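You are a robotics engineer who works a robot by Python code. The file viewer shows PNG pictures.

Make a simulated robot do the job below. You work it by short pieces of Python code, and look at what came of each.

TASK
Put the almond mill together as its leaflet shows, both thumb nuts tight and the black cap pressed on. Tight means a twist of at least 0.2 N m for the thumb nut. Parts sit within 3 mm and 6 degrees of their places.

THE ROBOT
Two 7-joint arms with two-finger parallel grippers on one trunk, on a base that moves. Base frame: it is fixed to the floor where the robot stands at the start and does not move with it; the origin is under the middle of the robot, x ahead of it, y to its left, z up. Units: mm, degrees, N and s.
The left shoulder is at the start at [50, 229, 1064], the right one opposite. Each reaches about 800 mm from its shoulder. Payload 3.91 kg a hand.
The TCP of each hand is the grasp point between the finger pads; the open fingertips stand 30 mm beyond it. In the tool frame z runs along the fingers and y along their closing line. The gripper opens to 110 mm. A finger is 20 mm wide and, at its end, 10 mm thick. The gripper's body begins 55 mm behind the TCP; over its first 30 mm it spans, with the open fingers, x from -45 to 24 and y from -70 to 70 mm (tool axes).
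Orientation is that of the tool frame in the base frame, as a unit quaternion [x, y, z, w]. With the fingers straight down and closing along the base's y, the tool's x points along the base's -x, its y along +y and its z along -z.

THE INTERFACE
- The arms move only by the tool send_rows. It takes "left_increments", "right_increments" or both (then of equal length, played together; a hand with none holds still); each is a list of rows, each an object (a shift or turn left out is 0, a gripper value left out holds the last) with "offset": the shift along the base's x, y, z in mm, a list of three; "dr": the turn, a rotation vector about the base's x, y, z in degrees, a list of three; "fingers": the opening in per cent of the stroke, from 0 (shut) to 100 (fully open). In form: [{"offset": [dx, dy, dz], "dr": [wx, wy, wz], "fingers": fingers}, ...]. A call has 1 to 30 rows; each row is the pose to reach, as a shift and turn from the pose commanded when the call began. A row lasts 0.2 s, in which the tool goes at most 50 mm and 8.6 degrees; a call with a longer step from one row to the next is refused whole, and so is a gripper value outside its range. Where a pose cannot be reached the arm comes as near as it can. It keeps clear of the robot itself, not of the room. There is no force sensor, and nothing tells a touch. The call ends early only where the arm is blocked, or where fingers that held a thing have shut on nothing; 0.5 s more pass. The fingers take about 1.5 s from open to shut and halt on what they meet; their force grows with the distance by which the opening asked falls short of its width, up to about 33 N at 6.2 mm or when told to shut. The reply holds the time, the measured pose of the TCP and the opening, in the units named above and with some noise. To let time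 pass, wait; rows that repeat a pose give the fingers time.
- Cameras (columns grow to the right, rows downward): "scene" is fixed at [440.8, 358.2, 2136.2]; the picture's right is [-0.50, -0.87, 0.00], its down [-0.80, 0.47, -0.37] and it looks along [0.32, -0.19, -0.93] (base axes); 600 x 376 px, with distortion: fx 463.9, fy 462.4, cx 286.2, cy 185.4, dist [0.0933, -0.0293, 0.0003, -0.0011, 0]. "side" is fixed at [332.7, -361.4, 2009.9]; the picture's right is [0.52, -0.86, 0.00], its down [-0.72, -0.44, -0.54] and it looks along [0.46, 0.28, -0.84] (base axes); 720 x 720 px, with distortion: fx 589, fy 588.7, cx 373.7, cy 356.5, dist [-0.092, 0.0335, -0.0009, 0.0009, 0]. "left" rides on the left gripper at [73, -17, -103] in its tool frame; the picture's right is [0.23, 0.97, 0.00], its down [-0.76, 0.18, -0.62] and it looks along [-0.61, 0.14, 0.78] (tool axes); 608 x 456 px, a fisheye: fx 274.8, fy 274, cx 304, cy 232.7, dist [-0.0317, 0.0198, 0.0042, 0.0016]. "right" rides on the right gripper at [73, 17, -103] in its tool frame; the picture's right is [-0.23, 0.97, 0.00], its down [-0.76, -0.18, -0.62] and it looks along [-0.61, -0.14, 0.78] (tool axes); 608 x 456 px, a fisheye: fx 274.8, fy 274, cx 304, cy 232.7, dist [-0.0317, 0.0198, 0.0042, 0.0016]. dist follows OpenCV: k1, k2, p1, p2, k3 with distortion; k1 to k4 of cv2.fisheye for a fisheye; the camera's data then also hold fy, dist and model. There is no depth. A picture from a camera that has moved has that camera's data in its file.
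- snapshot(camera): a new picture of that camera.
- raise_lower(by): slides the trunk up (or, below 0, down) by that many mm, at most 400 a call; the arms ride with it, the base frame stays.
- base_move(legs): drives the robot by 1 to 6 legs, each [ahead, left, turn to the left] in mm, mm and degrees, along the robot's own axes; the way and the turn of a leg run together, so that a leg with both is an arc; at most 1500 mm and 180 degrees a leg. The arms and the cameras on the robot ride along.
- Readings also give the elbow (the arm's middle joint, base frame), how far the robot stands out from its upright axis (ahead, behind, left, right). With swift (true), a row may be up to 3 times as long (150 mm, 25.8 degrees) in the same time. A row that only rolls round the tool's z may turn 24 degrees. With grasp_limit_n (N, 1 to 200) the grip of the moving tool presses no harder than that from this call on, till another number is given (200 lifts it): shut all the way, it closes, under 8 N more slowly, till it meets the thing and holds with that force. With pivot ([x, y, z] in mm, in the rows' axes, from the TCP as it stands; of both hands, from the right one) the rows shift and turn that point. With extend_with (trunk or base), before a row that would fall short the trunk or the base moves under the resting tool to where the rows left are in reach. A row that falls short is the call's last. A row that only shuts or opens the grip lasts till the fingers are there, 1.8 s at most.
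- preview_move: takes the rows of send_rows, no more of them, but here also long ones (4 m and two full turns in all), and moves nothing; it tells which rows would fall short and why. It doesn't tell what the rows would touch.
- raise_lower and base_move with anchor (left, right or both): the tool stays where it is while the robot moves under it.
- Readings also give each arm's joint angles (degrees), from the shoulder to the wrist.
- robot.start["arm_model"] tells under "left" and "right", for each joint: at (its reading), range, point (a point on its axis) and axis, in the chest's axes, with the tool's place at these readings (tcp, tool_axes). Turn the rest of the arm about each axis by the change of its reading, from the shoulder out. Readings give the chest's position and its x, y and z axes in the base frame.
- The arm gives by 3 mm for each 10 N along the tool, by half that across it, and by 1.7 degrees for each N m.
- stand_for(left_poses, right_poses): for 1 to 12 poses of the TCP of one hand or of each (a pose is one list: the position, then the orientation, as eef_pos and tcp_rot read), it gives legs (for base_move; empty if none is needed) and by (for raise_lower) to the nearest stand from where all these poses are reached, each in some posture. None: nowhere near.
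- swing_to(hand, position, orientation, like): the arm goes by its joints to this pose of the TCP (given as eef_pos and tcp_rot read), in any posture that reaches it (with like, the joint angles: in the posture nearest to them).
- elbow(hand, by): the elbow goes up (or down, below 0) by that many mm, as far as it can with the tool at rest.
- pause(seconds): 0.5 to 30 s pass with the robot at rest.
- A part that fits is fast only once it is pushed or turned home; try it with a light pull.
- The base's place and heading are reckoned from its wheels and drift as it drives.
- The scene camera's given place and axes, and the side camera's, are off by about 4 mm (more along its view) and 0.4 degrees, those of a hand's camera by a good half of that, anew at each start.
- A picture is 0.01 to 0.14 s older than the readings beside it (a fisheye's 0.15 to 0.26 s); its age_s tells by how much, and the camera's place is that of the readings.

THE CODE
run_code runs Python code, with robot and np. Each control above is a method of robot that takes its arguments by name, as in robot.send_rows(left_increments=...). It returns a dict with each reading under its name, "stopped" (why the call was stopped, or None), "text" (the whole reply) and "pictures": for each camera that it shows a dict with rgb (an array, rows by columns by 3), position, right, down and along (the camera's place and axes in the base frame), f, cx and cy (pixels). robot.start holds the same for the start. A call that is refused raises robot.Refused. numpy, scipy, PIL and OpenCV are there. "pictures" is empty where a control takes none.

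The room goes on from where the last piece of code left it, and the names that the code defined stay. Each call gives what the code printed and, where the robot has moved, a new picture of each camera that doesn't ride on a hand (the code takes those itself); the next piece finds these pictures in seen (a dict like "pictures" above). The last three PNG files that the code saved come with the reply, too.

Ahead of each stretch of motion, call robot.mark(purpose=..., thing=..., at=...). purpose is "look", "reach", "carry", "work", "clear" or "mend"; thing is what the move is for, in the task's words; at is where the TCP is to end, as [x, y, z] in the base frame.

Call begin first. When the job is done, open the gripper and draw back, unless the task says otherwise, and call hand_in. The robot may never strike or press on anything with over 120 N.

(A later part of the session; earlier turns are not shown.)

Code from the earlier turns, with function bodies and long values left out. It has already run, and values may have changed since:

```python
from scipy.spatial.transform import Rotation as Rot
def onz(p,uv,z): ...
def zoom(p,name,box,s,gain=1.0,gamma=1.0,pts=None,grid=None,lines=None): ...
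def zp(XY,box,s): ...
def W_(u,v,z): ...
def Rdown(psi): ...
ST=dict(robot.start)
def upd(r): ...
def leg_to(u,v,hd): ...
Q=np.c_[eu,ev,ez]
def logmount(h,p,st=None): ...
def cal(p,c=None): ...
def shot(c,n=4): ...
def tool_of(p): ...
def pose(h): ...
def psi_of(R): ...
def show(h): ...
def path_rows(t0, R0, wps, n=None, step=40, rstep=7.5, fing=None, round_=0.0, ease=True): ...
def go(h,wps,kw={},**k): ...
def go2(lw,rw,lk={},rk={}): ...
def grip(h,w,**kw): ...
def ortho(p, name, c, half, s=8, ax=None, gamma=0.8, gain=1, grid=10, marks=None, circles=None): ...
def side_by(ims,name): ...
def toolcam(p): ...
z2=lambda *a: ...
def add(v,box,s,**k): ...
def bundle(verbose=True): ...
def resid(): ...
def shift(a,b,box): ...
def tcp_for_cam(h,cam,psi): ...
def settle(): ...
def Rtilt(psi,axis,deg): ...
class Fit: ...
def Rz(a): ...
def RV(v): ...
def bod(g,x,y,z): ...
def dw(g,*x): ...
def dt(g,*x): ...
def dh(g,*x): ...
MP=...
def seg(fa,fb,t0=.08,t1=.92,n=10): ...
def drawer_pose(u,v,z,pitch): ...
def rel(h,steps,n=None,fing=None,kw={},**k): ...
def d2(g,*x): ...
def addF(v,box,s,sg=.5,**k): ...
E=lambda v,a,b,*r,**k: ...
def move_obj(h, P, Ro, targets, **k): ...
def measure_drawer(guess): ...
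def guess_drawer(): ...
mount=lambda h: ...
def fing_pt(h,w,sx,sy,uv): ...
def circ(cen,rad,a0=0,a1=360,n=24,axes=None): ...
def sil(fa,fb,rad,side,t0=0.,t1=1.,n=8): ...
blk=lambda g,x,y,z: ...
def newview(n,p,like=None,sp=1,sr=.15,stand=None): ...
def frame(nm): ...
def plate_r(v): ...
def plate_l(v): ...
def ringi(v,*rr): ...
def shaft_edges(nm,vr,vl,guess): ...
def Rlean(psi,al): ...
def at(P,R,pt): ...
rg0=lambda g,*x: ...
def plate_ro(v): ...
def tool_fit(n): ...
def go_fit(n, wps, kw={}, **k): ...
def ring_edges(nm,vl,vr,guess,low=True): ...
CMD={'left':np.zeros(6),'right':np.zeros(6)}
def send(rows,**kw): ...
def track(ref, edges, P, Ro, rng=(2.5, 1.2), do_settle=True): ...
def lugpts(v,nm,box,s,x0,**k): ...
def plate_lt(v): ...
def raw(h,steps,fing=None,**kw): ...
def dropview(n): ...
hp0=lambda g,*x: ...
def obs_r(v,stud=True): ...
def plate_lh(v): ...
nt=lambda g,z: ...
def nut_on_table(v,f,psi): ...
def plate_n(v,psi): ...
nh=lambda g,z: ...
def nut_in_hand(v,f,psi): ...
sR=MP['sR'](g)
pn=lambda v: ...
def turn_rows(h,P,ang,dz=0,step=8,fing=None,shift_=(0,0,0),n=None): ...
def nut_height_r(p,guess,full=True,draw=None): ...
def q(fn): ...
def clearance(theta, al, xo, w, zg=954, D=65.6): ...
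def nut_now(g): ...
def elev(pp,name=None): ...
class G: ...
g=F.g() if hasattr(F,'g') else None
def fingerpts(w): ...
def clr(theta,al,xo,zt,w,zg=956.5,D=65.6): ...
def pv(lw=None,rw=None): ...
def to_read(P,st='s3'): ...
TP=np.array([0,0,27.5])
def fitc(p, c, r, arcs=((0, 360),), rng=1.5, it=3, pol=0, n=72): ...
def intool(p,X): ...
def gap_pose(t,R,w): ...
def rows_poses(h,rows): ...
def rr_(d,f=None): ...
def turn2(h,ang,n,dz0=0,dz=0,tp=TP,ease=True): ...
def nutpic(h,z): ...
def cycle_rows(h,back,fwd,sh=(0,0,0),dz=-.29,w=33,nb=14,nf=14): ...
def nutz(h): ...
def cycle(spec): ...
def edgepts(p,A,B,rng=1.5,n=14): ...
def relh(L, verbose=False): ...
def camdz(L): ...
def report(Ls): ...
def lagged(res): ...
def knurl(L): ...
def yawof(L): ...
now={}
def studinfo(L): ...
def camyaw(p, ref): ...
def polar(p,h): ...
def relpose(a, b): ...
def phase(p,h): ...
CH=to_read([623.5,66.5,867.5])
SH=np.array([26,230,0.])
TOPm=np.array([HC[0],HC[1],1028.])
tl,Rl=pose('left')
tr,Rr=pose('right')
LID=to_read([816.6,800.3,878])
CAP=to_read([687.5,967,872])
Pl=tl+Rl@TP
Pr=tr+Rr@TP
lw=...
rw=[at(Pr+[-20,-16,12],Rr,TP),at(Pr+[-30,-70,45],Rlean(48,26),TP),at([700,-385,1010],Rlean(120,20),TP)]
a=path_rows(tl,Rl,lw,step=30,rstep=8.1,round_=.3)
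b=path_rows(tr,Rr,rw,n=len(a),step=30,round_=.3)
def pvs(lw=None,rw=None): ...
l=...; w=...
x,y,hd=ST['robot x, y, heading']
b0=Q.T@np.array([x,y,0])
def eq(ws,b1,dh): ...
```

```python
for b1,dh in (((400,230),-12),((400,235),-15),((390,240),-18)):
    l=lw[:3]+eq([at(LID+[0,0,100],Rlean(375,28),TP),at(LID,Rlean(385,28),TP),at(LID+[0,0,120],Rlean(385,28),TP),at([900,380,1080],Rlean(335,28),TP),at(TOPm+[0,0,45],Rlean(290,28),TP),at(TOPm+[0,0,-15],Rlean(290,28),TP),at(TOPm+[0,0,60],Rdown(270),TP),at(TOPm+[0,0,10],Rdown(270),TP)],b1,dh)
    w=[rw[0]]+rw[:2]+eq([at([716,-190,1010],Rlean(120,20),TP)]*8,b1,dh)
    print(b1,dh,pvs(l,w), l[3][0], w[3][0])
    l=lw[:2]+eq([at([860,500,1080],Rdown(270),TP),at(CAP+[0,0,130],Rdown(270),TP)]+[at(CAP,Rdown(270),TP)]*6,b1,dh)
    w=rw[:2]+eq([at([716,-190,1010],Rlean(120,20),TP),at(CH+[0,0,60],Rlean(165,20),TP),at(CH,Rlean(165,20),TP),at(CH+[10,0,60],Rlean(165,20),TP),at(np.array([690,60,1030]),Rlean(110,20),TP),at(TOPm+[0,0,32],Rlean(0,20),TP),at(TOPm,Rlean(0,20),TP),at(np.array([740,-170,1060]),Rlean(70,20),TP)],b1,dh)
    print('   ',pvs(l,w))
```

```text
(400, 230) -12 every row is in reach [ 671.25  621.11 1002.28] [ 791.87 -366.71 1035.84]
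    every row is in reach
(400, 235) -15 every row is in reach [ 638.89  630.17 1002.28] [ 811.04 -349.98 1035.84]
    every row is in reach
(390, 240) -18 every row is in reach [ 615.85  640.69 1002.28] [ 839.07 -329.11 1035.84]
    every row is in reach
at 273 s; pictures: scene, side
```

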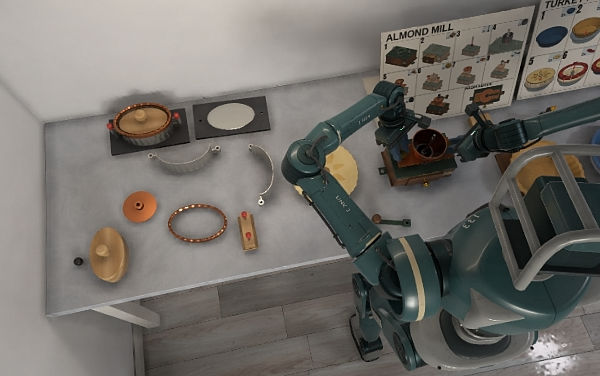

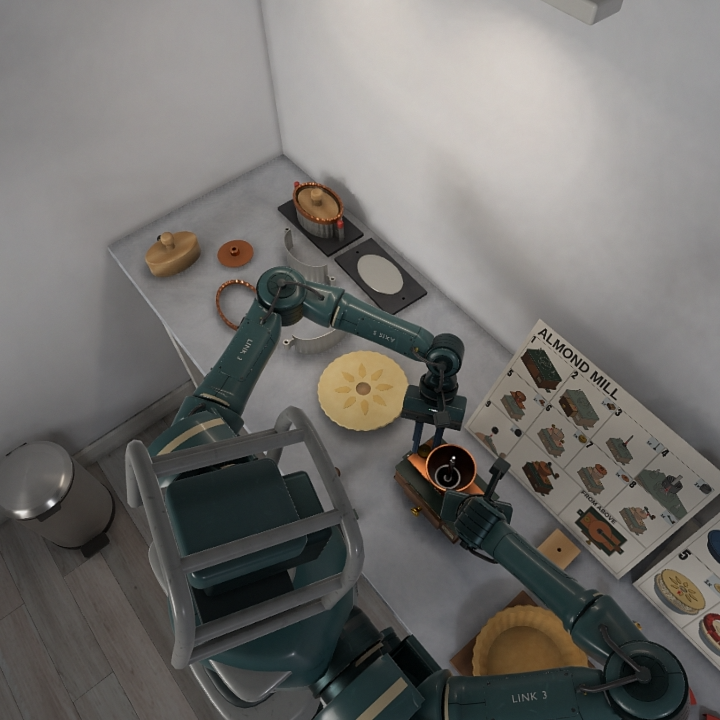

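```python
b1,dh=(400,232),-13
lt=eq([at(LID+[-10,-10,120],Rlean(374,28),TP)],b1,dh)[0]; rt=eq([at([700,-190,1010],Rlean(110,20),TP)],b1,dh)[0]
robot.mark(purpose='clear',thing='thumb nuts',at=W_(*rt[0]).tolist())
send({h:[rr_((0,0,-5.5)),rr_((0,0,-5.5),32)] for h in now})
tl,Rl=pose('left'); tr,Rr=pose('right'); Pl=tl+Rl@TP; Pr=tr+Rr@TP
lw=[at(Pl+[20,16,12],Rl,TP),at(Pl+[25,70,45],Rlean(228,28),TP),at([800,385,1015],Rlean(310,28),TP),lt]
rw=[at(Pr+[-20,-16,12],Rr,TP),at(Pr+[-30,-70,45],Rlean(48,26),TP),rt]
a=path_rows(tl,Rl,lw,step=32,rstep=8.1,round_=.3); b=path_rows(tr,Rr,rw,n=len(a),step=30,round_=.3); print(len(a))
for r_ in a[4:]+b[6:]: r_['fingers']=40/1.1
txt=robot.preview_move(left_increments=a,right_increments=b)['text']; print(txt)
if txt.startswith('every'):
    robot.mark(purpose='reach',thing='lid',at=W_(*at(LID,Rlean(385,28),TP)[0]).tolist())
    r=send({'left':a,'right':b})
    if not r['stopped']:
        leg=leg_to(b1[0],b1[1],-18.5+dh); print(leg); r=upd(robot.base_move(legs=[leg])); print(r['text']); settle(); show('left'); show('right')
        pl=shot('left',12); pr=shot('right',12); zoom(pl,'a.png',(0,0,608,456),2,gamma=.7); zoom(pr,'b.png',(0,0,608,456),2,gamma=.7)
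```

```text
["left joints allow a turn about the tool's z of: [90.0, -290.0]", "right joints allow a turn about the tool's z of: [110.0, -260.0]"]
left tcp [803.42  54.75 984.33] psi 215.30 tilt [-21.67 -15.44] w 32.4 q [99.8, 29.5, -105.4, 92.6, -53.7, 77.6, -89.8] elb [ 716.  354. 1206.]
   miss [ 1.17 -0.81  8.09 -0.54 -0.15 -0.05] sum [ 3.57 -1.38  0.55  0.44 -0.4  -0.04]
right tcp [783.45 -89.39 983.45] psi 35.33 tilt [22.36 15.43] w 32.5 q [119.1, 36.6, -123.2, 132.0, -111.1, 49.9, 68.3] elb [ 676. -411. 1279.]
   miss [ 0.54 -0.77  6.56  0.29 -1.16 -0.1 ] sum [ 3.56  0.66  3.12 -0.18 -0.27 -0.16]
25
every row is in reach
["left joints allow a turn about the tool's z of: [180.0, -160.0]", "right joints allow a turn about the tool's z of: [270.0, -70.0]"]
left tcp [ 652.86  615.41 1021.87] psi 27.48 tilt [24.22 12.21] w 40.4 q [115.7, 122.9, -97.0, 110.2, -104.4, 80.9, 13.0] elb [ 299.  483. 1096.]
   miss [-0.1   3.22 -0.41 -0.15 -0.37  0.32] sum [ 3.47  1.84  0.14  0.29 -0.76  0.28]
right tcp [ 780.22 -368.09 1035.25] psi 123.01 tilt [-11.02  16.13] w 40.4 q [123.7, 73.3, -121.2, 101.1, -61.0, 92.5, -97.0] elb [ 538. -532. 1212.]
   miss [-1.29 -1.9  -0.59 -0.3   0.32  0.16] sum [ 2.27 -1.24  2.53 -0.48  0.05  0.  ]
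[-15.022902969078029, 246.91104346033137, -13.0]
clock: 281.6
left_eef_pos: [1007.2, 478.0, 1021.3]
left_tcp_rot: [0.969, -0.042, 0.243, 0.012]
left_gripper_width: 40.4
left_joint angles: [115.7, 122.9, -97.0, 110.1, -104.3, 80.9, 12.8]
left_elbow: [637.2, 557.6, 1097.8]
right_eef_pos: [597.1, -422.1, 1036.0]
right_tcp_rot: [0.691, 0.702, 0.119, -0.126]
right_gripper_width: 40.4
right_joint angles: [123.7, 73.3, -121.2, 101.2, -61.0, 92.4, -96.8]
right_elbow: [301.0, -436.6, 1216.6]
trunk travel left (down, up): [-384.0, 119.0]
robot x, y, heading: [453.5, 86.5, -31.4]
stands out: [474.0, 295.0, 672.0, 586.0]
chest position: [452.7, 85.0, 1164.6]
chest axes: [[0.8526, -0.5226, -0.0001], [0.5226, 0.8526, 0.0005], [-0.0002, -0.0005, 1.0]]
left tcp [ 797.45  782.61 1020.95] psi 14.14 tilt [26.39  6.37] w 40.4 q [115.7, 122.9, -97.0, 110.2, -104.3, 80.9, 12.8] elb [ 421.  735. 1098.]
right tcp [ 700.45 -203.9  1036.15] psi 109.78 tilt [-6.98 18.21] w 40.4 q [123.7, 73.3, -121.2, 101.2, -61.0, 92.4, -96.8] elb [ 429. -311. 1213.]
at 282 s; pictures: scene, side, a.png, b.png
```

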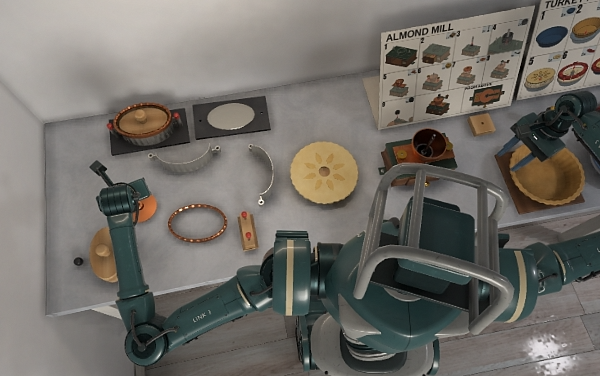

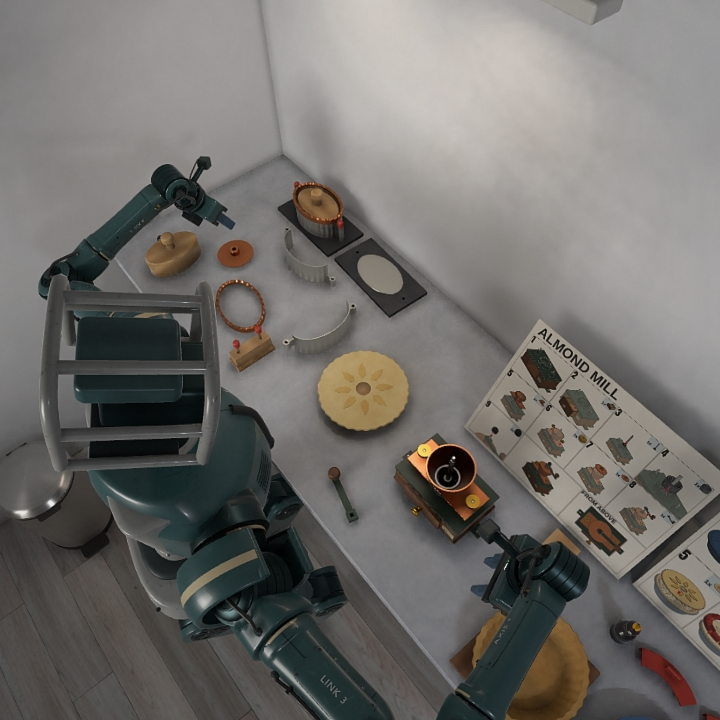

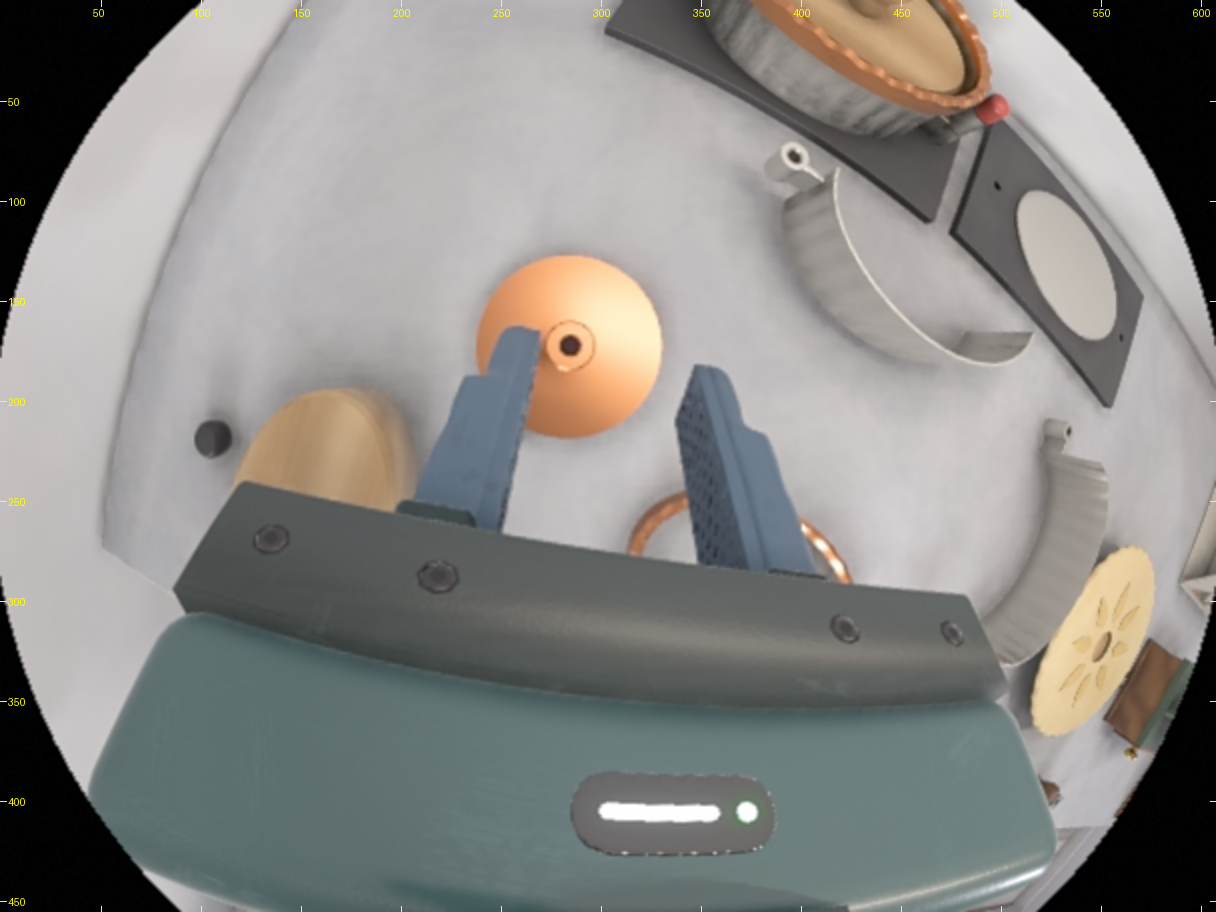

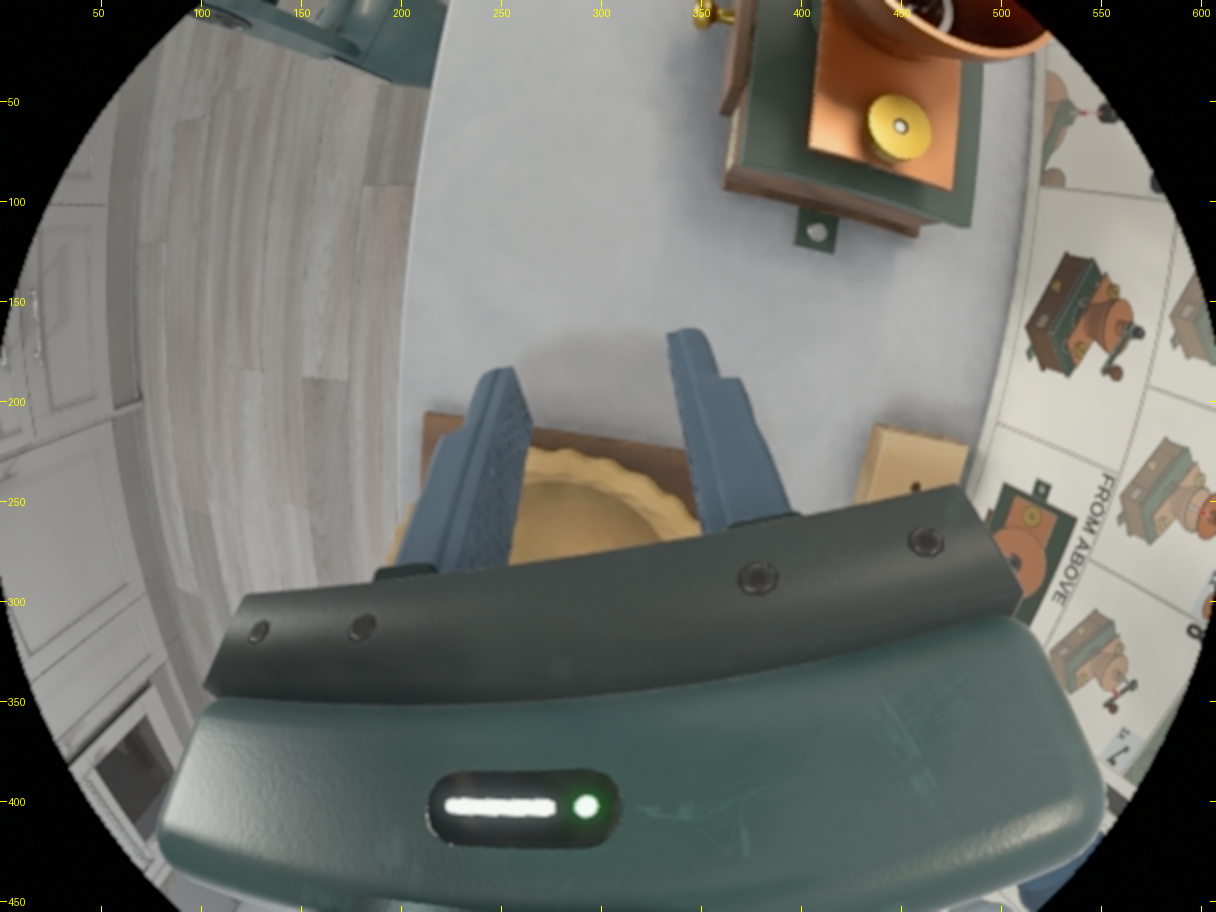

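```python
lidA=pl; rA=pr
c0=onz(pl,(285,172.5),885); print(c0,pl['position'])
cl,r,e,k=fitc(pl,[c0[0],c0[1],868],47,arcs=((-170,70),),rng=2.5); print('disc',cl,r,e,k)
print('knob',fitc(pl,c0,11.8,rng=1.2),'hole',fitc(pl,c0,5.4,rng=1,pol=1))
print('cap',onz(pl,(106.5,219.5),871),'former',[onz(pl,uv,z) for uv,z in (((207,240),862),((194,245),920),((168,195),920),((117,243),920))])
for nm,uv,z,ref in (('nutR',(450.2,63),961.8,sR),('xB',(404,73),948.8,MP['xB'](g)),('xA',(475.5,94),947,MP['xA'](g)),('tabR',(408.5,115.5),868,MP['tabR'](g))): print(nm,onz(pr,uv,z),ref)
side_by([zoom(pl,'a.png',(230,118,340,228),5.5,gamma=1.2),zoom(pl,'a.png',(86,198,128,240),14,gamma=.6)],'a.png'); zoom(pr,'b.png',(340,0,500,130),7,gamma=.7)
```

```text
[819.13 796.16 885.  ] [ 807.23  802.52 1144.26]
disc [819.44 796.28 868.  ] 46.84961632854476 0.19003987506977538 48
knob (array([819.63, 795.93, 885.  ]), np.float64(11.588148252060874), 0.1983980999440229, 62) hole (array([819.18, 796.47, 885.  ]), np.float64(5.09677536423627), 0.10024769460171346, 72)
cap [693.58 964.18 871.  ] former [array([721.61, 841.91, 862.  ]), array([730.16, 843.  , 920.  ]), array([760.48, 881.27, 920.  ]), array([697.82, 916.71, 920.  ])]
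nutR [792.87 -84.64 961.8 ] [795.23 -78.84 959.87]
xB [760.56 -99.81 948.8 ] [764.1  -93.45 949.  ]
xA [825.83 -98.02 947.  ] [827.3  -92.92 948.78]
tabR [ 791.66 -120.84  868.  ] [ 795.39 -115.06  864.61]
at 282 s; pictures: a.png, b.png
```

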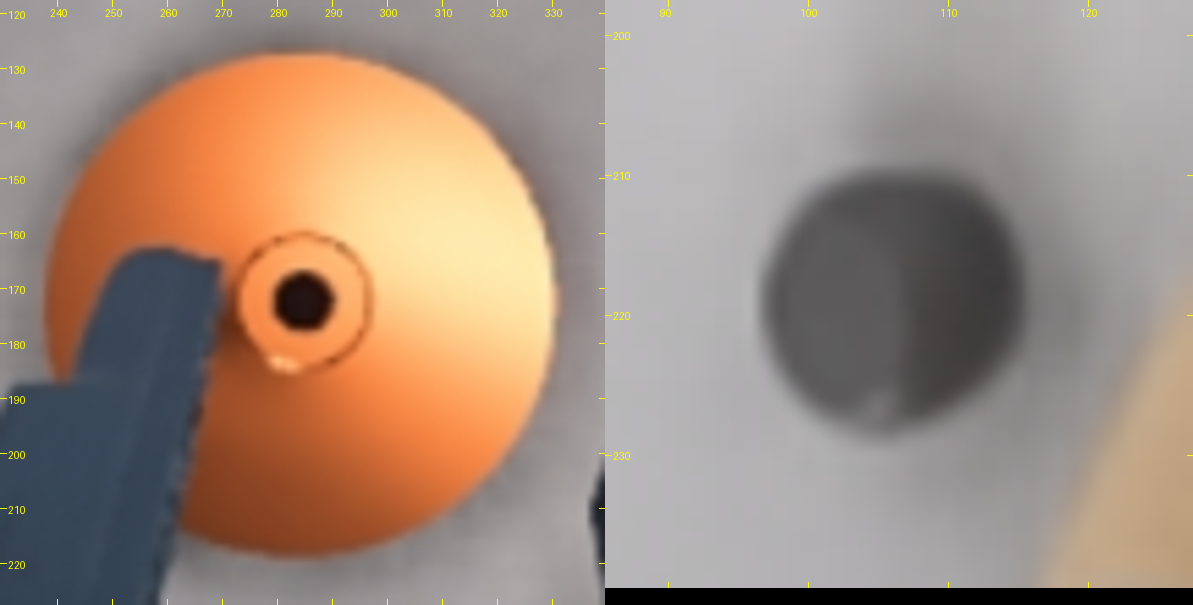

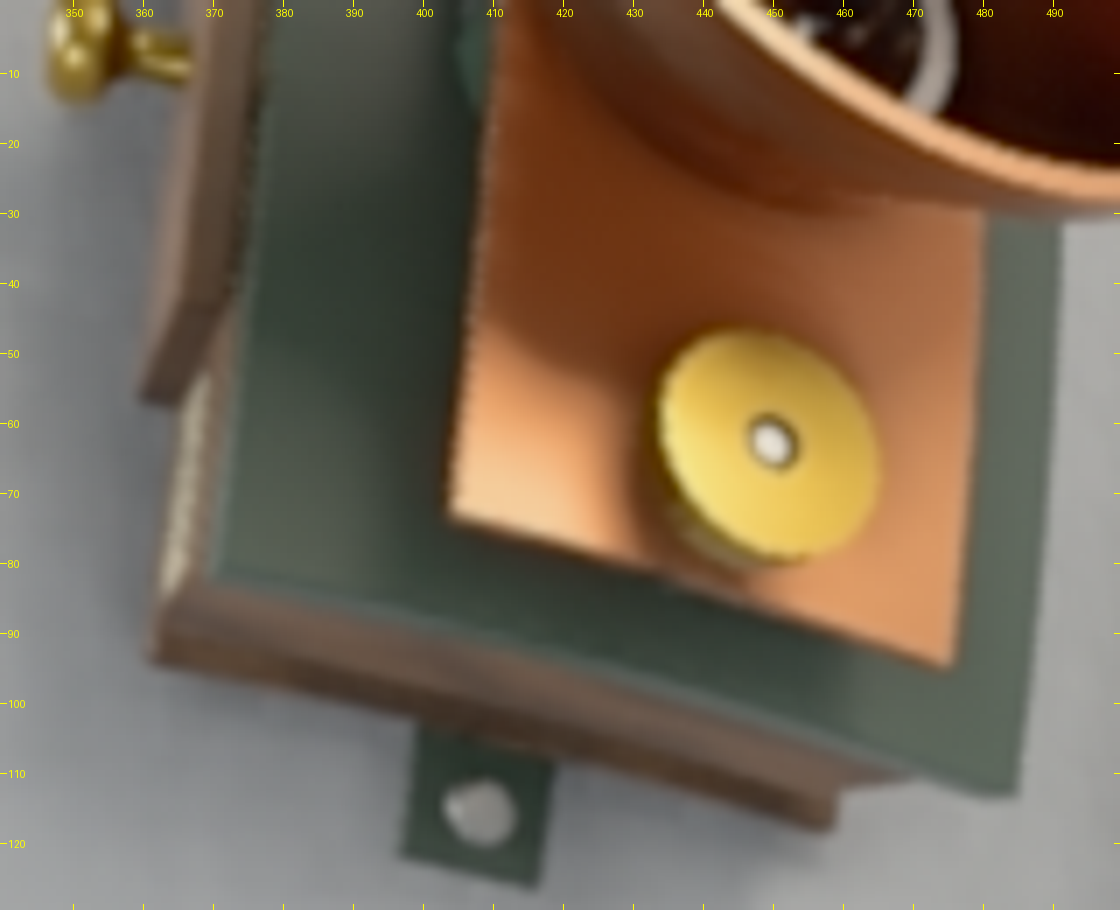

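```python
RLd=Rlean(386,28)
go('left',[at([819.3,796.3,903],RLd,TP)],step=32); settle()
pl=shot('left',12); lidB=pl; t,R=tool_of(pl); print(t+R@TP)
res_={}
for nm,p in (('A',lidA),('B',lidB)):
    cl,r,e,k=fitc(p,[819.3,796.3,868],46.8,arcs=((-90,60),(175,215)) if nm=='B' else ((-170,70),),rng=2.5,n=144); ch,rh,e2,k2=fitc(p,[cl[0],cl[1],885],5.2,rng=1,pol=1,n=144); ck,rk,e3,k3=fitc(p,ch,11.2,rng=.8,pol=-1,n=144)
    print(nm,p['position'],cl,r,ch,rh,ck,rk); res_[nm]=(p['position'][2],r/(p['position'][2]-868),rh/(p['position'][2]-885),rk/(p['position'][2]-885))
for i in (1,2,3): a_,b_=res_['A'],res_['B']; z=(b_[i]*b_[0]-a_[i]*a_[0])/(b_[i]-a_[i]); print('z',z,'R',b_[i]*(b_[0]-z))
print(MP['lidhole'](g))
zoom(pl,'a.png',(190,80,420,290),4.5,gamma=.9)
```

```text
["left joints allow a turn about the tool's z of: [210.0, -170.0]"]
left tcp [807.06 791.36 927.63] psi 25.82 tilt [24.28 11.47] w 40.4 q [115.5, 122.7, -114.7, 108.1, -116.6, 66.6, 28.9] elb [ 427.  735. 1095.]
   miss [-0.64  0.72  0.35 -0.22 -0.05 -0.3 ] sum [ 2.83  2.56  0.49  0.07 -0.82 -0.02]
[818.69 796.89 903.84]
A [ 807.23  802.52 1144.26] [819.34 796.38 868.  ] 46.96321785862665 [819.2  796.49 885.  ] 5.107468192991246 [818.96 796.63 885.  ] 10.684342303426806
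B [ 813.33  813.15 1051.37] [819.1  795.92 868.  ] 47.0135940134866 [818.95 796.04 885.  ] 5.317409158648096 [818.79 796.1  885.  ] 10.905009350716298
z 868.5830974577312 R 46.864094998990076
z 902.1217162735786 R 4.77017326084812
z 894.0671902394441 R 10.3106816486861
[816.9  799.87 885.48]
at 284 s; pictures: scene, side, a.png
```

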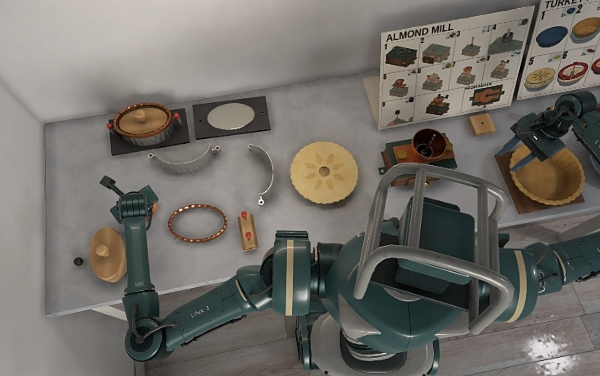

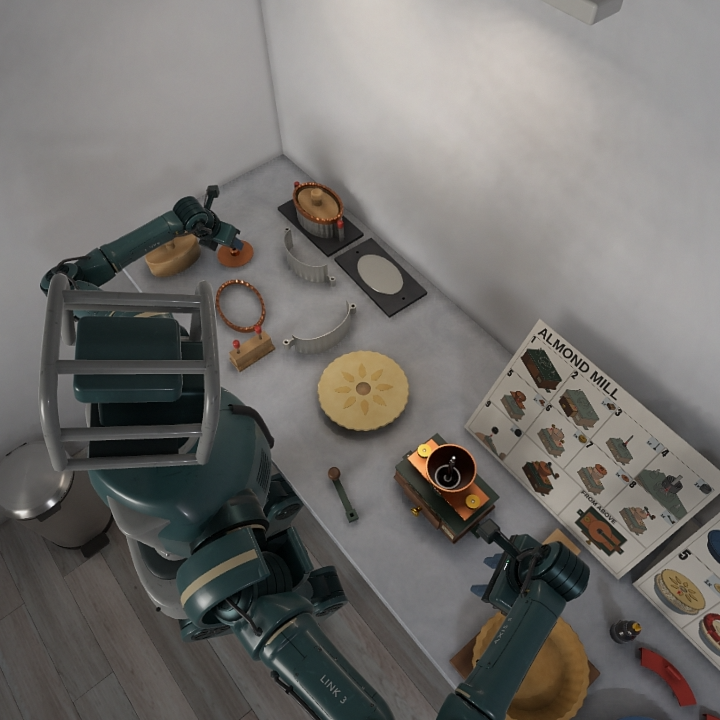

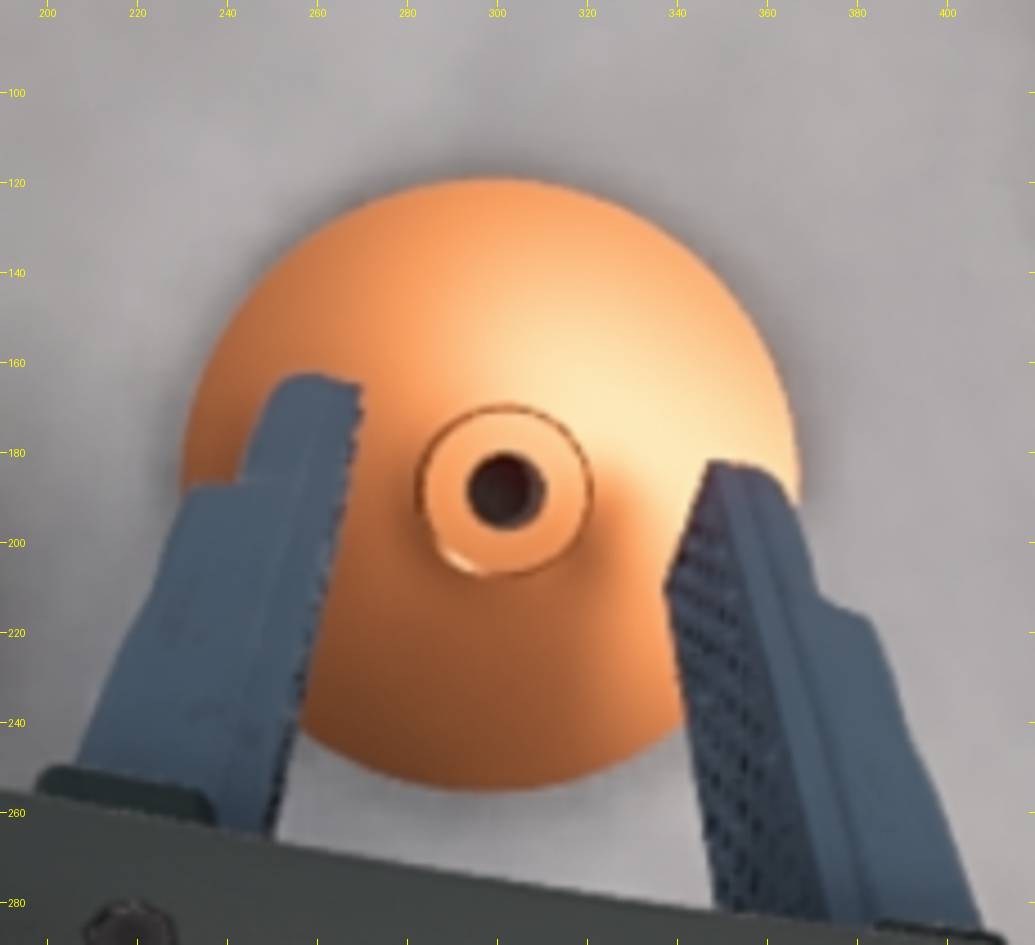

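```python
send({'left':[rr_((0,-.2,-10)),rr_((0,-.3,-20)),rr_((0,-.3,-25)),rr_((0,-.3,-25),0)]})
pl=shot('left',12); lidC=pl; t,R=tool_of(pl); print(t+R@TP)
cl,r,e,k=fitc(pl,[819,796,868.5],46.8,arcs=((-60,110),),rng=2.5,n=144); ch,rh,e2,k2=fitc(pl,[cl[0],cl[1],885.5],5.3,rng=1,pol=1,n=144); print(cl,r,ch,rh)
LT=intool(pl,ch); R_lid=R.copy(); print(LT)
zoom(pl,'a.png',(190,80,420,290),4,gamma=.9)
```

```text
["left joints allow a turn about the tool's z of: [210.0, -170.0]"]
left tcp [806.86 790.56 903.04] psi 26.30 tilt [24.14 11.68] w 22.6 q [115.0, 122.4, -119.1, 107.0, -118.6, 62.2, 31.0] elb [ 428.  734. 1092.]
   miss [-0.19 -0.53 -0.1  -0.    0.01  0.55] sum [ 2.64  2.03  0.39  0.07 -0.8   0.53]
[818.45 796.17 878.74]
[819.15 795.81 868.5 ] 46.942481363204834 [818.94 795.92 885.5 ] 5.371483358768938
[ 3.46  0.47 21.68]
at 286 s; pictures: scene, side, a.png
```

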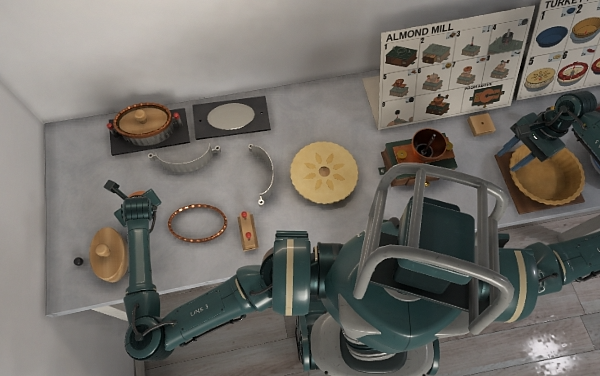

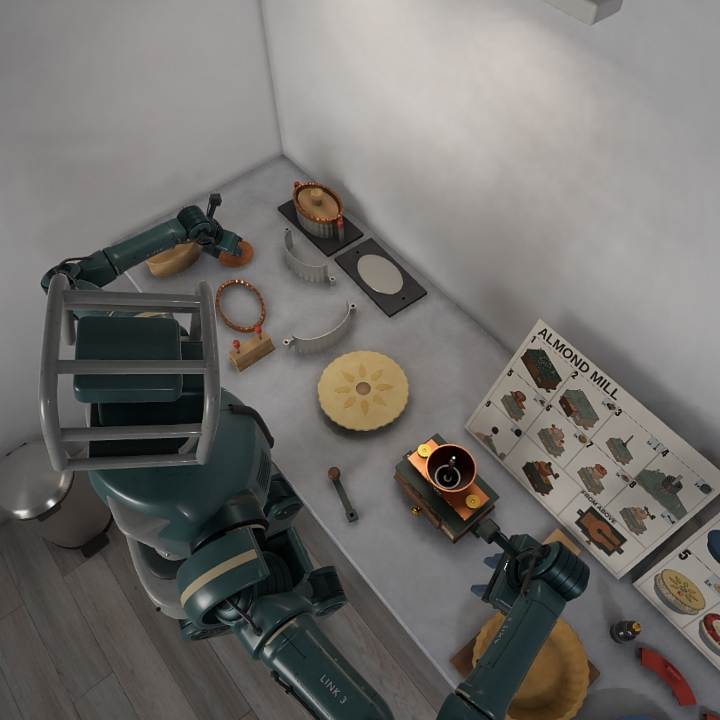

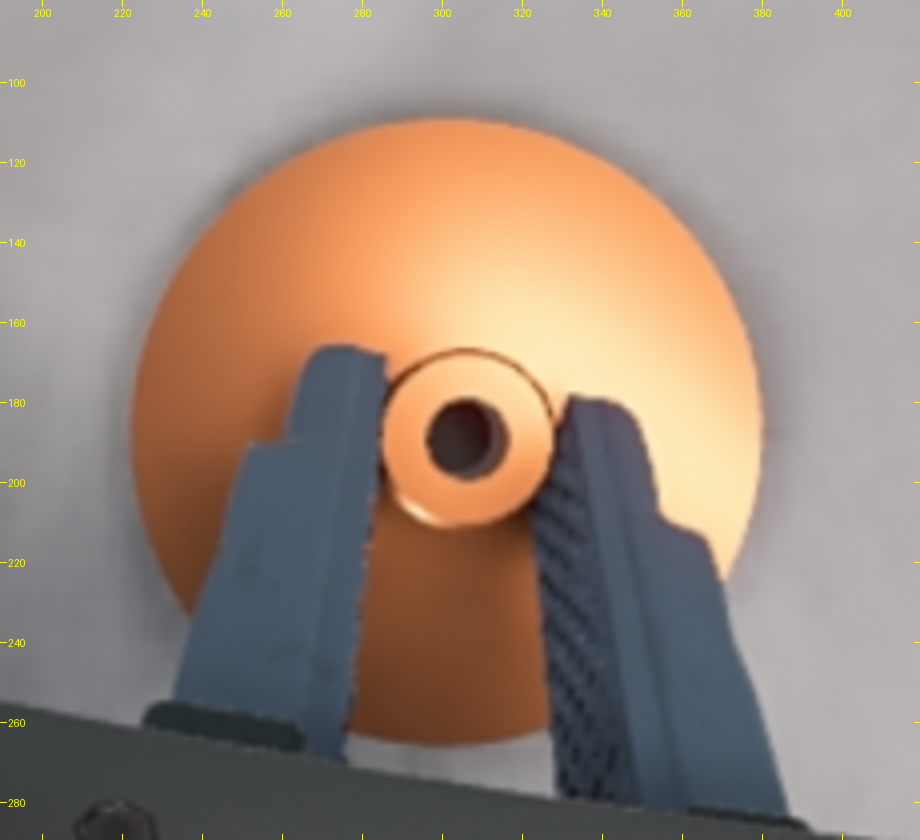

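```python
M4=np.array([792.3,-18.7,0]); RLm=Rz(-96)@R_lid; t,R=pose('left')
wp=[(t+[0,0,70],Rz(-3)@R_lid),at([835,640,1040],Rz(-22)@R_lid,LT),at([860,330,1090],Rz(-60)@R_lid,LT),at(M4+[4,30,1090],Rz(-93)@R_lid,LT),at(M4+[0,0,1078],RLm,LT)]
a=path_rows(t,R,wp,step=42,round_=.5); print(len(a),(t+np.array([Q.T@r_['offset'] for r_ in a]))[[0,1,2,3,-4,-3,-2,-1]])
txt=robot.preview_move(left_increments=a)['text']; print(txt)
if txt.startswith('every'):
    robot.mark(purpose='carry',thing='lid',at=W_(*at(M4+[0,0,1022],RLm,LT)[0]).tolist())
    send({'left':a}); settle(); pl=shot('left',12); t,R=tool_of(pl); print(t+R@LT,pl['position'])
    zoom(pl,'a.png',(130,20,480,330),3.2,gamma=.8); zoom(pl,'b.png',(286,169,326,209),22,gamma=.6)
```

```text
24 [[ 806.86  790.54  917.25]
 [ 806.96  789.54  947.15]
 [ 808.43  774.71  979.05]
 [ 811.68  741.83 1000.28]
 [ 801.18   75.87 1107.52]
 [ 794.11   36.11 1106.2 ]
 [ 789.88    7.14 1100.01]
 [ 788.24   -6.12 1095.54]]
every row is in reach
["left joints allow a turn about the tool's z of: [200.0, -140.0]"]
left tcp [ 789.52   -9.02 1098.04] psi 289.96 tilt [  9.07 -25.08] w 22.6 q [108.6, 2.9, -91.9, 89.5, -85.6, 65.3, 31.9] elb [ 787.  372. 1265.]
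   miss [ 1.28 -2.9   2.5   0.22 -0.1  -0.25] sum [ 3.92 -0.87  2.89  0.29 -0.91  0.28]
[ 793.38  -21.77 1080.06] [ 810.19  -18.18 1220.87]
at 292 s; pictures: scene, side, a.png, b.png
```

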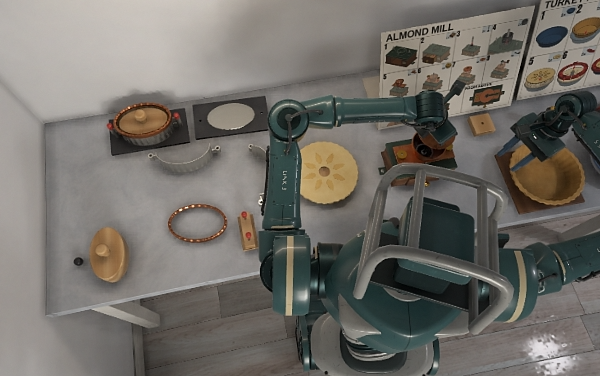

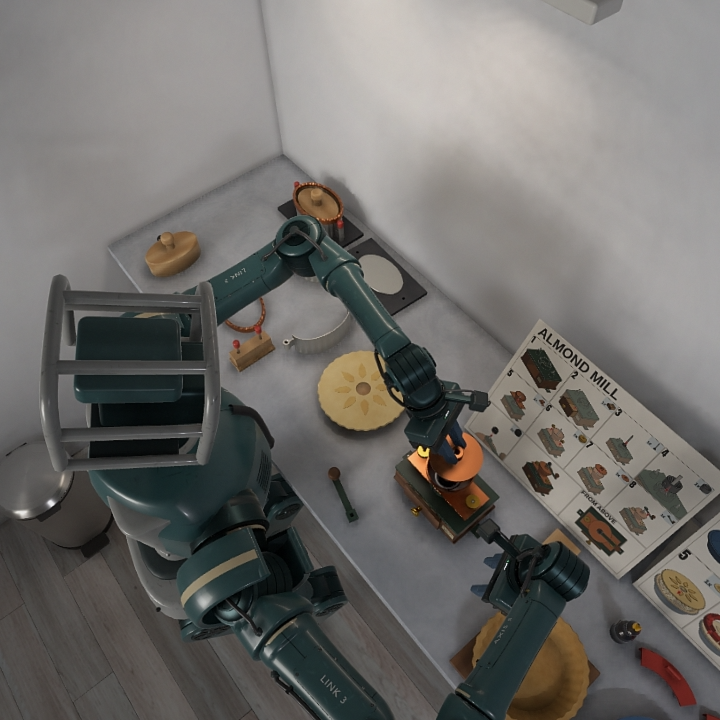

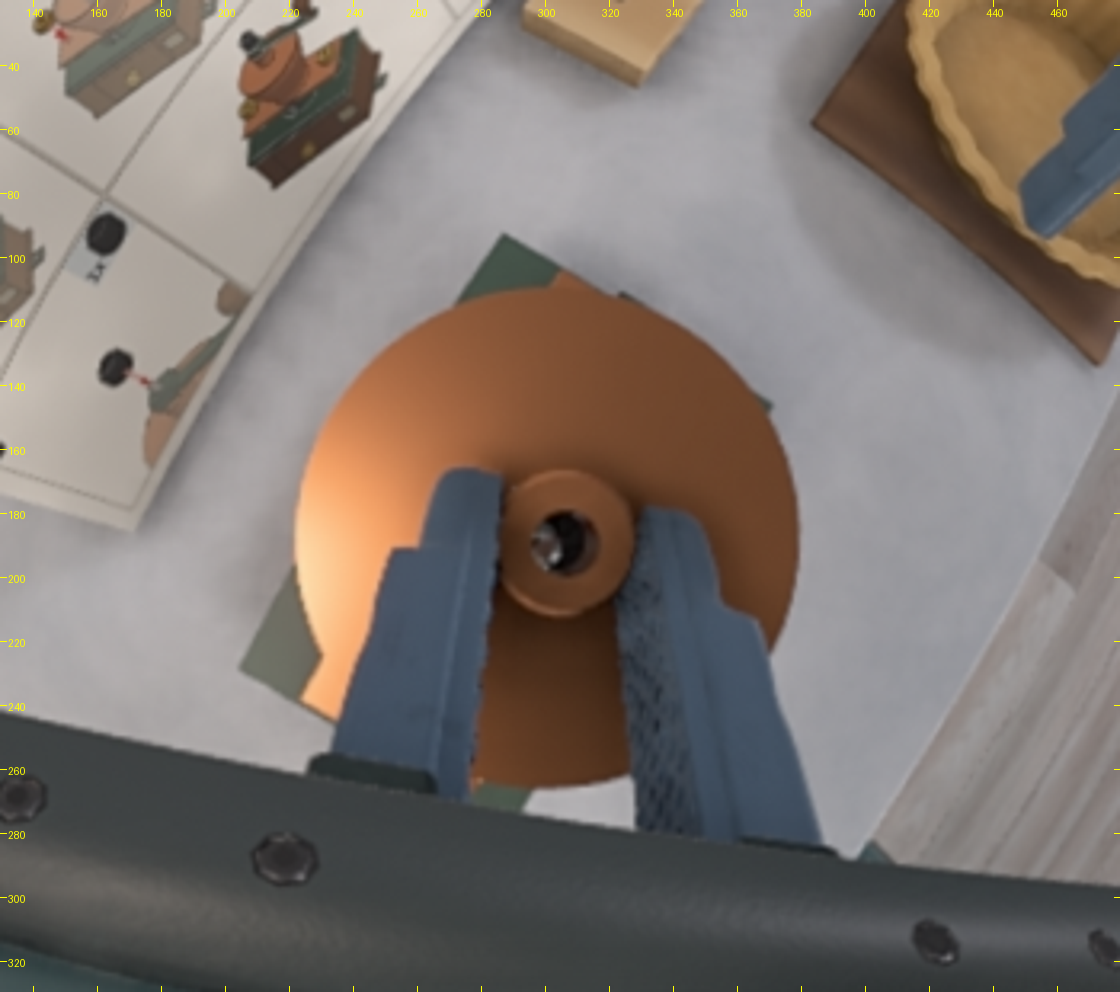

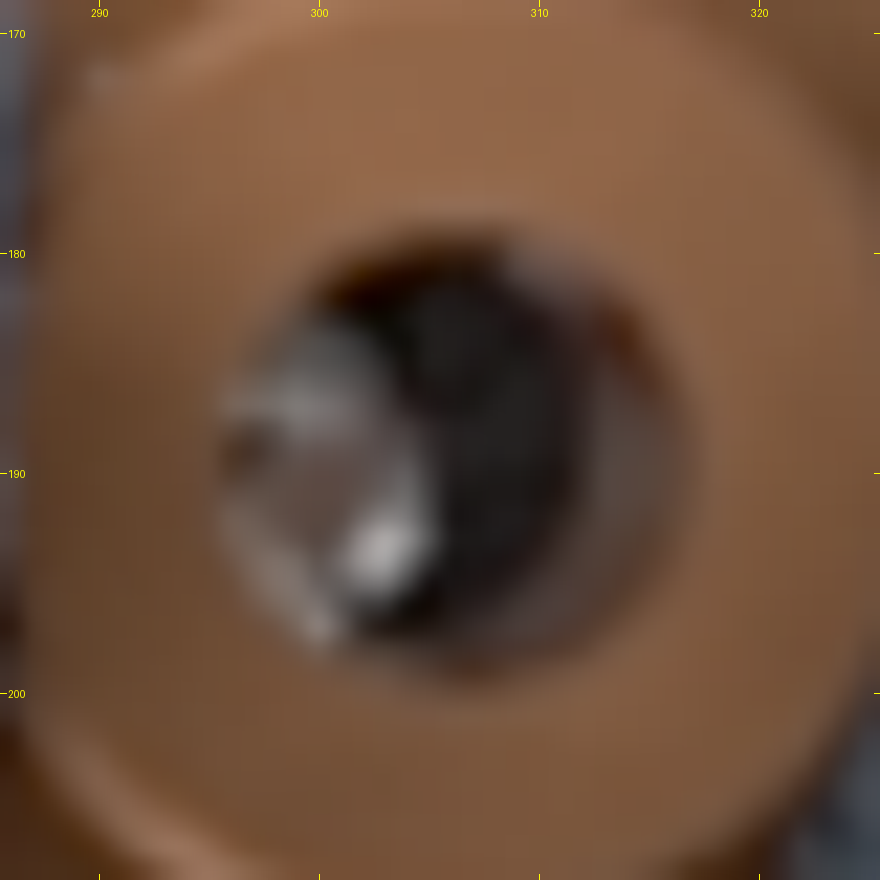

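```python
def lidstate(p):
    t,R=tool_of(p); P=t+R@LT; ch,rh,e,k=fitc(p,P,5.37,rng=.6,pol=1,n=144); cl,r,e,k=fitc(p,P-[0,0,17],46.9,arcs=((290-85,290+85),),rng=2,n=144); print('lid top',P,'hole',ch,round(rh,2),'disc',cl,round(r,2),'axis',R@R_lid.T@[0,0,1]); return P
P=lidstate(pl)
print('tip',onz(pl,zp((322,492),(286,169),22),1048))
for nm,xy,z in (('BR',(503,233),925.9),('BL',(239,667),925.9),('FR',(774,405),925.9),('xD',(300,698),948.7),('xA',(564,269),948.7)):
    X=onz(pl,zp(xy,(130,20),3.2),z); print(nm,X,X-MP[nm](g)+[795,-13,0])
ortho(pl,'a.png',[793,-20,1048],10,s=40,grid=2,gamma=.6)
```

```text
lid top [ 793.38  -21.77 1080.06] hole [ 793.38  -21.78 1080.06] 5.44 disc [ 793.44  -21.84 1063.06] 46.81 axis [-0. -0.  1.]
tip [ 792.54  -19.71 1048.  ]
BR [ 850.62 -107.2   925.9 ] [792.71 -20.16   0.02]
BL [851.04  67.97 925.9 ] [793.77 -20.24   0.02]
FR [ 738.85 -107.24  925.9 ] [792.68 -19.79   0.02]
xD [825.53  59.92 948.7 ] [794.58 -20.06   0.06]
xA [ 824.78 -100.15  948.7 ] [792.49 -20.24  -0.08]
at 292 s; pictures: a.png
```

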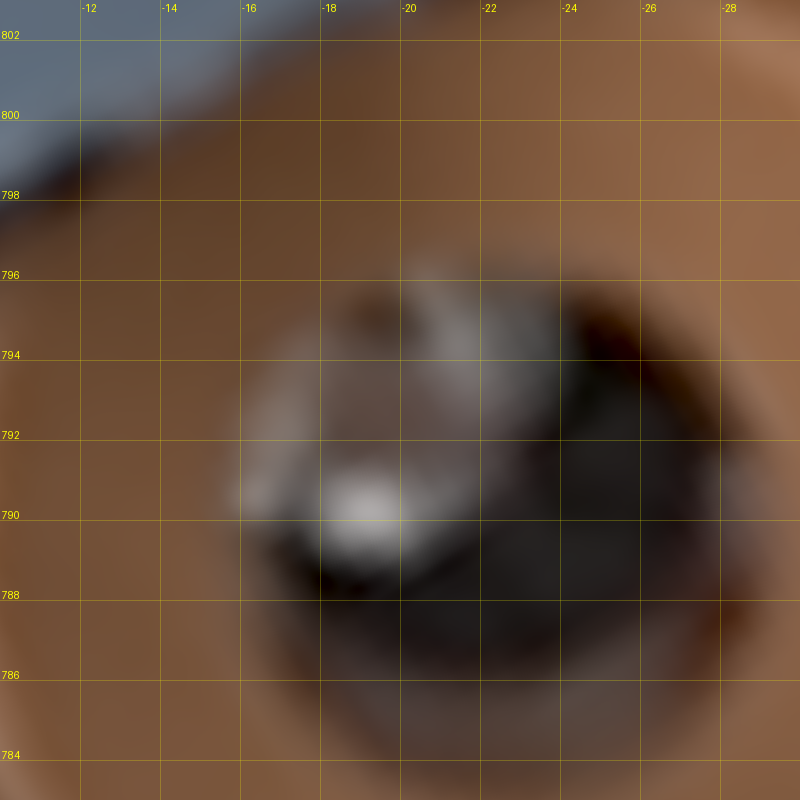

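```python
raw('left',[(-.6,2,-3),(-.6,2,-9),(-.6,2,-15),(-.6,2,-17)])
pl=shot('left',12); P=lidstate(pl)
def corners(p,names=('BR','BL')):
    ims=[]
    for nm in names:
        X=MP[nm](g)+[-2,-7,0]; ims.append(ortho(p,None,X,8,s=18,grid=2,gamma=.7))
    return ims
side_by([ortho(pl,None,[793,-20,1048],10,s=30,grid=2,gamma=.6)]+corners(pl),'a.png')
```

```text
["left joints allow a turn about the tool's z of: [200.0, -140.0]"]
left tcp [ 788.66   -8.06 1079.76] psi 290.01 tilt [  9.04 -25.05] w 22.6 q [107.2, 3.1, -93.3, 91.0, -87.6, 63.7, 33.2] elb [ 786.  374. 1254.]
   miss [-0.08 -0.81 -0.89  0.01  0.03 -0.03] sum [ 3.84 -1.67  2.    0.3  -0.87  0.26]
lid top [ 792.69  -20.58 1062.17] hole [ 792.69  -20.62 1062.17] 5.41 disc [ 792.73  -20.67 1045.17] 46.81 axis [-0. -0.  1.]
at 293 s; pictures: scene, side, a.png
```

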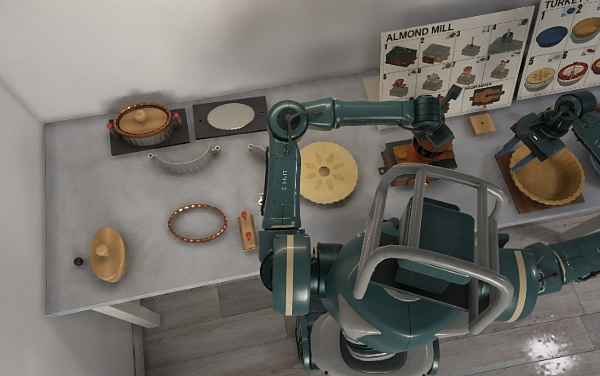

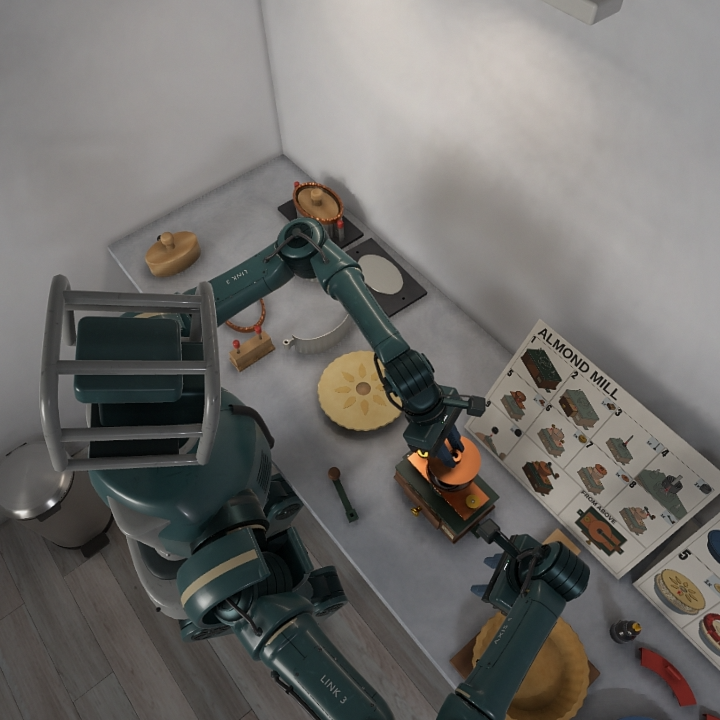

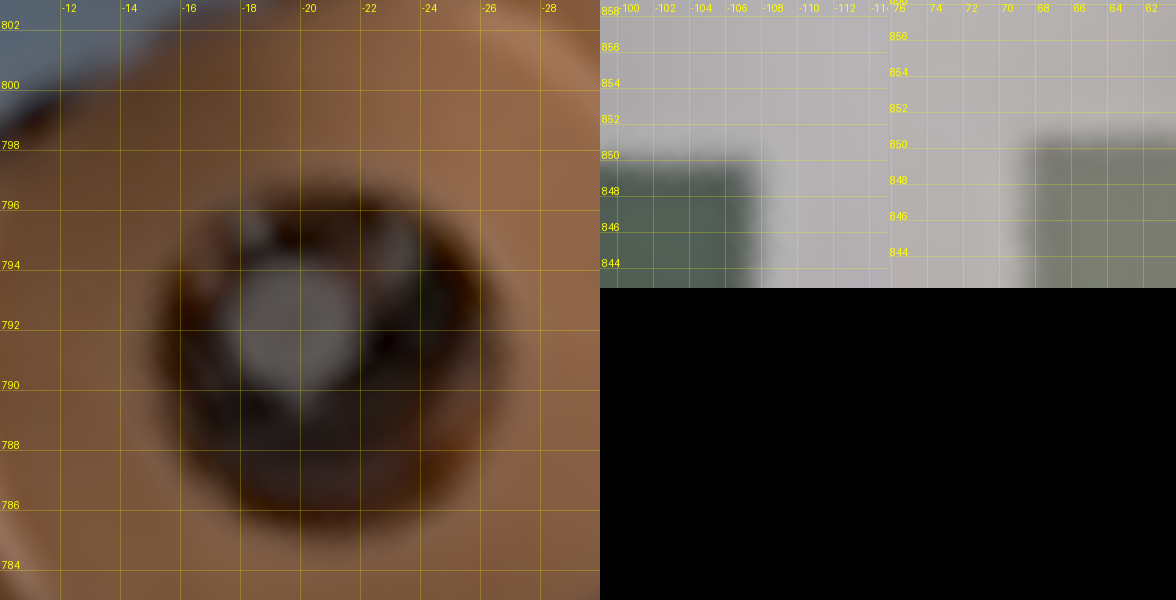

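```python
s0=CMD['left'].copy()
raw('left',[(-.4,.8,-1),(-.4,.8,-4),(-.4,.8,-7),(-.4,.8,-9)])
pl=shot('left',12); P=lidstate(pl)
side_by([ortho(pl,None,[793,-20,1048],10,s=30,grid=2,gamma=.6)]+corners(pl),'a.png')
```

```text
["left joints allow a turn about the tool's z of: [200.0, -140.0]"]
left tcp [ 788.78   -4.66 1069.25] psi 290.07 tilt [  9.05 -25.09] w 22.6 q [106.4, 3.5, -94.2, 91.9, -88.7, 62.8, 33.9] elb [ 789.  375. 1251.]
   miss [ 0.53  2.6  -1.51 -0.06  0.01  0.04] sum [ 4.37  0.92  0.5   0.24 -0.86  0.3 ]
lid top [ 792.82  -17.19 1051.68] hole [ 792.8   -17.19 1051.68] 5.42 disc [ 792.88  -17.33 1034.68] 46.81 axis [-0. -0.  1.]
at 294 s; pictures: scene, side, a.png
```

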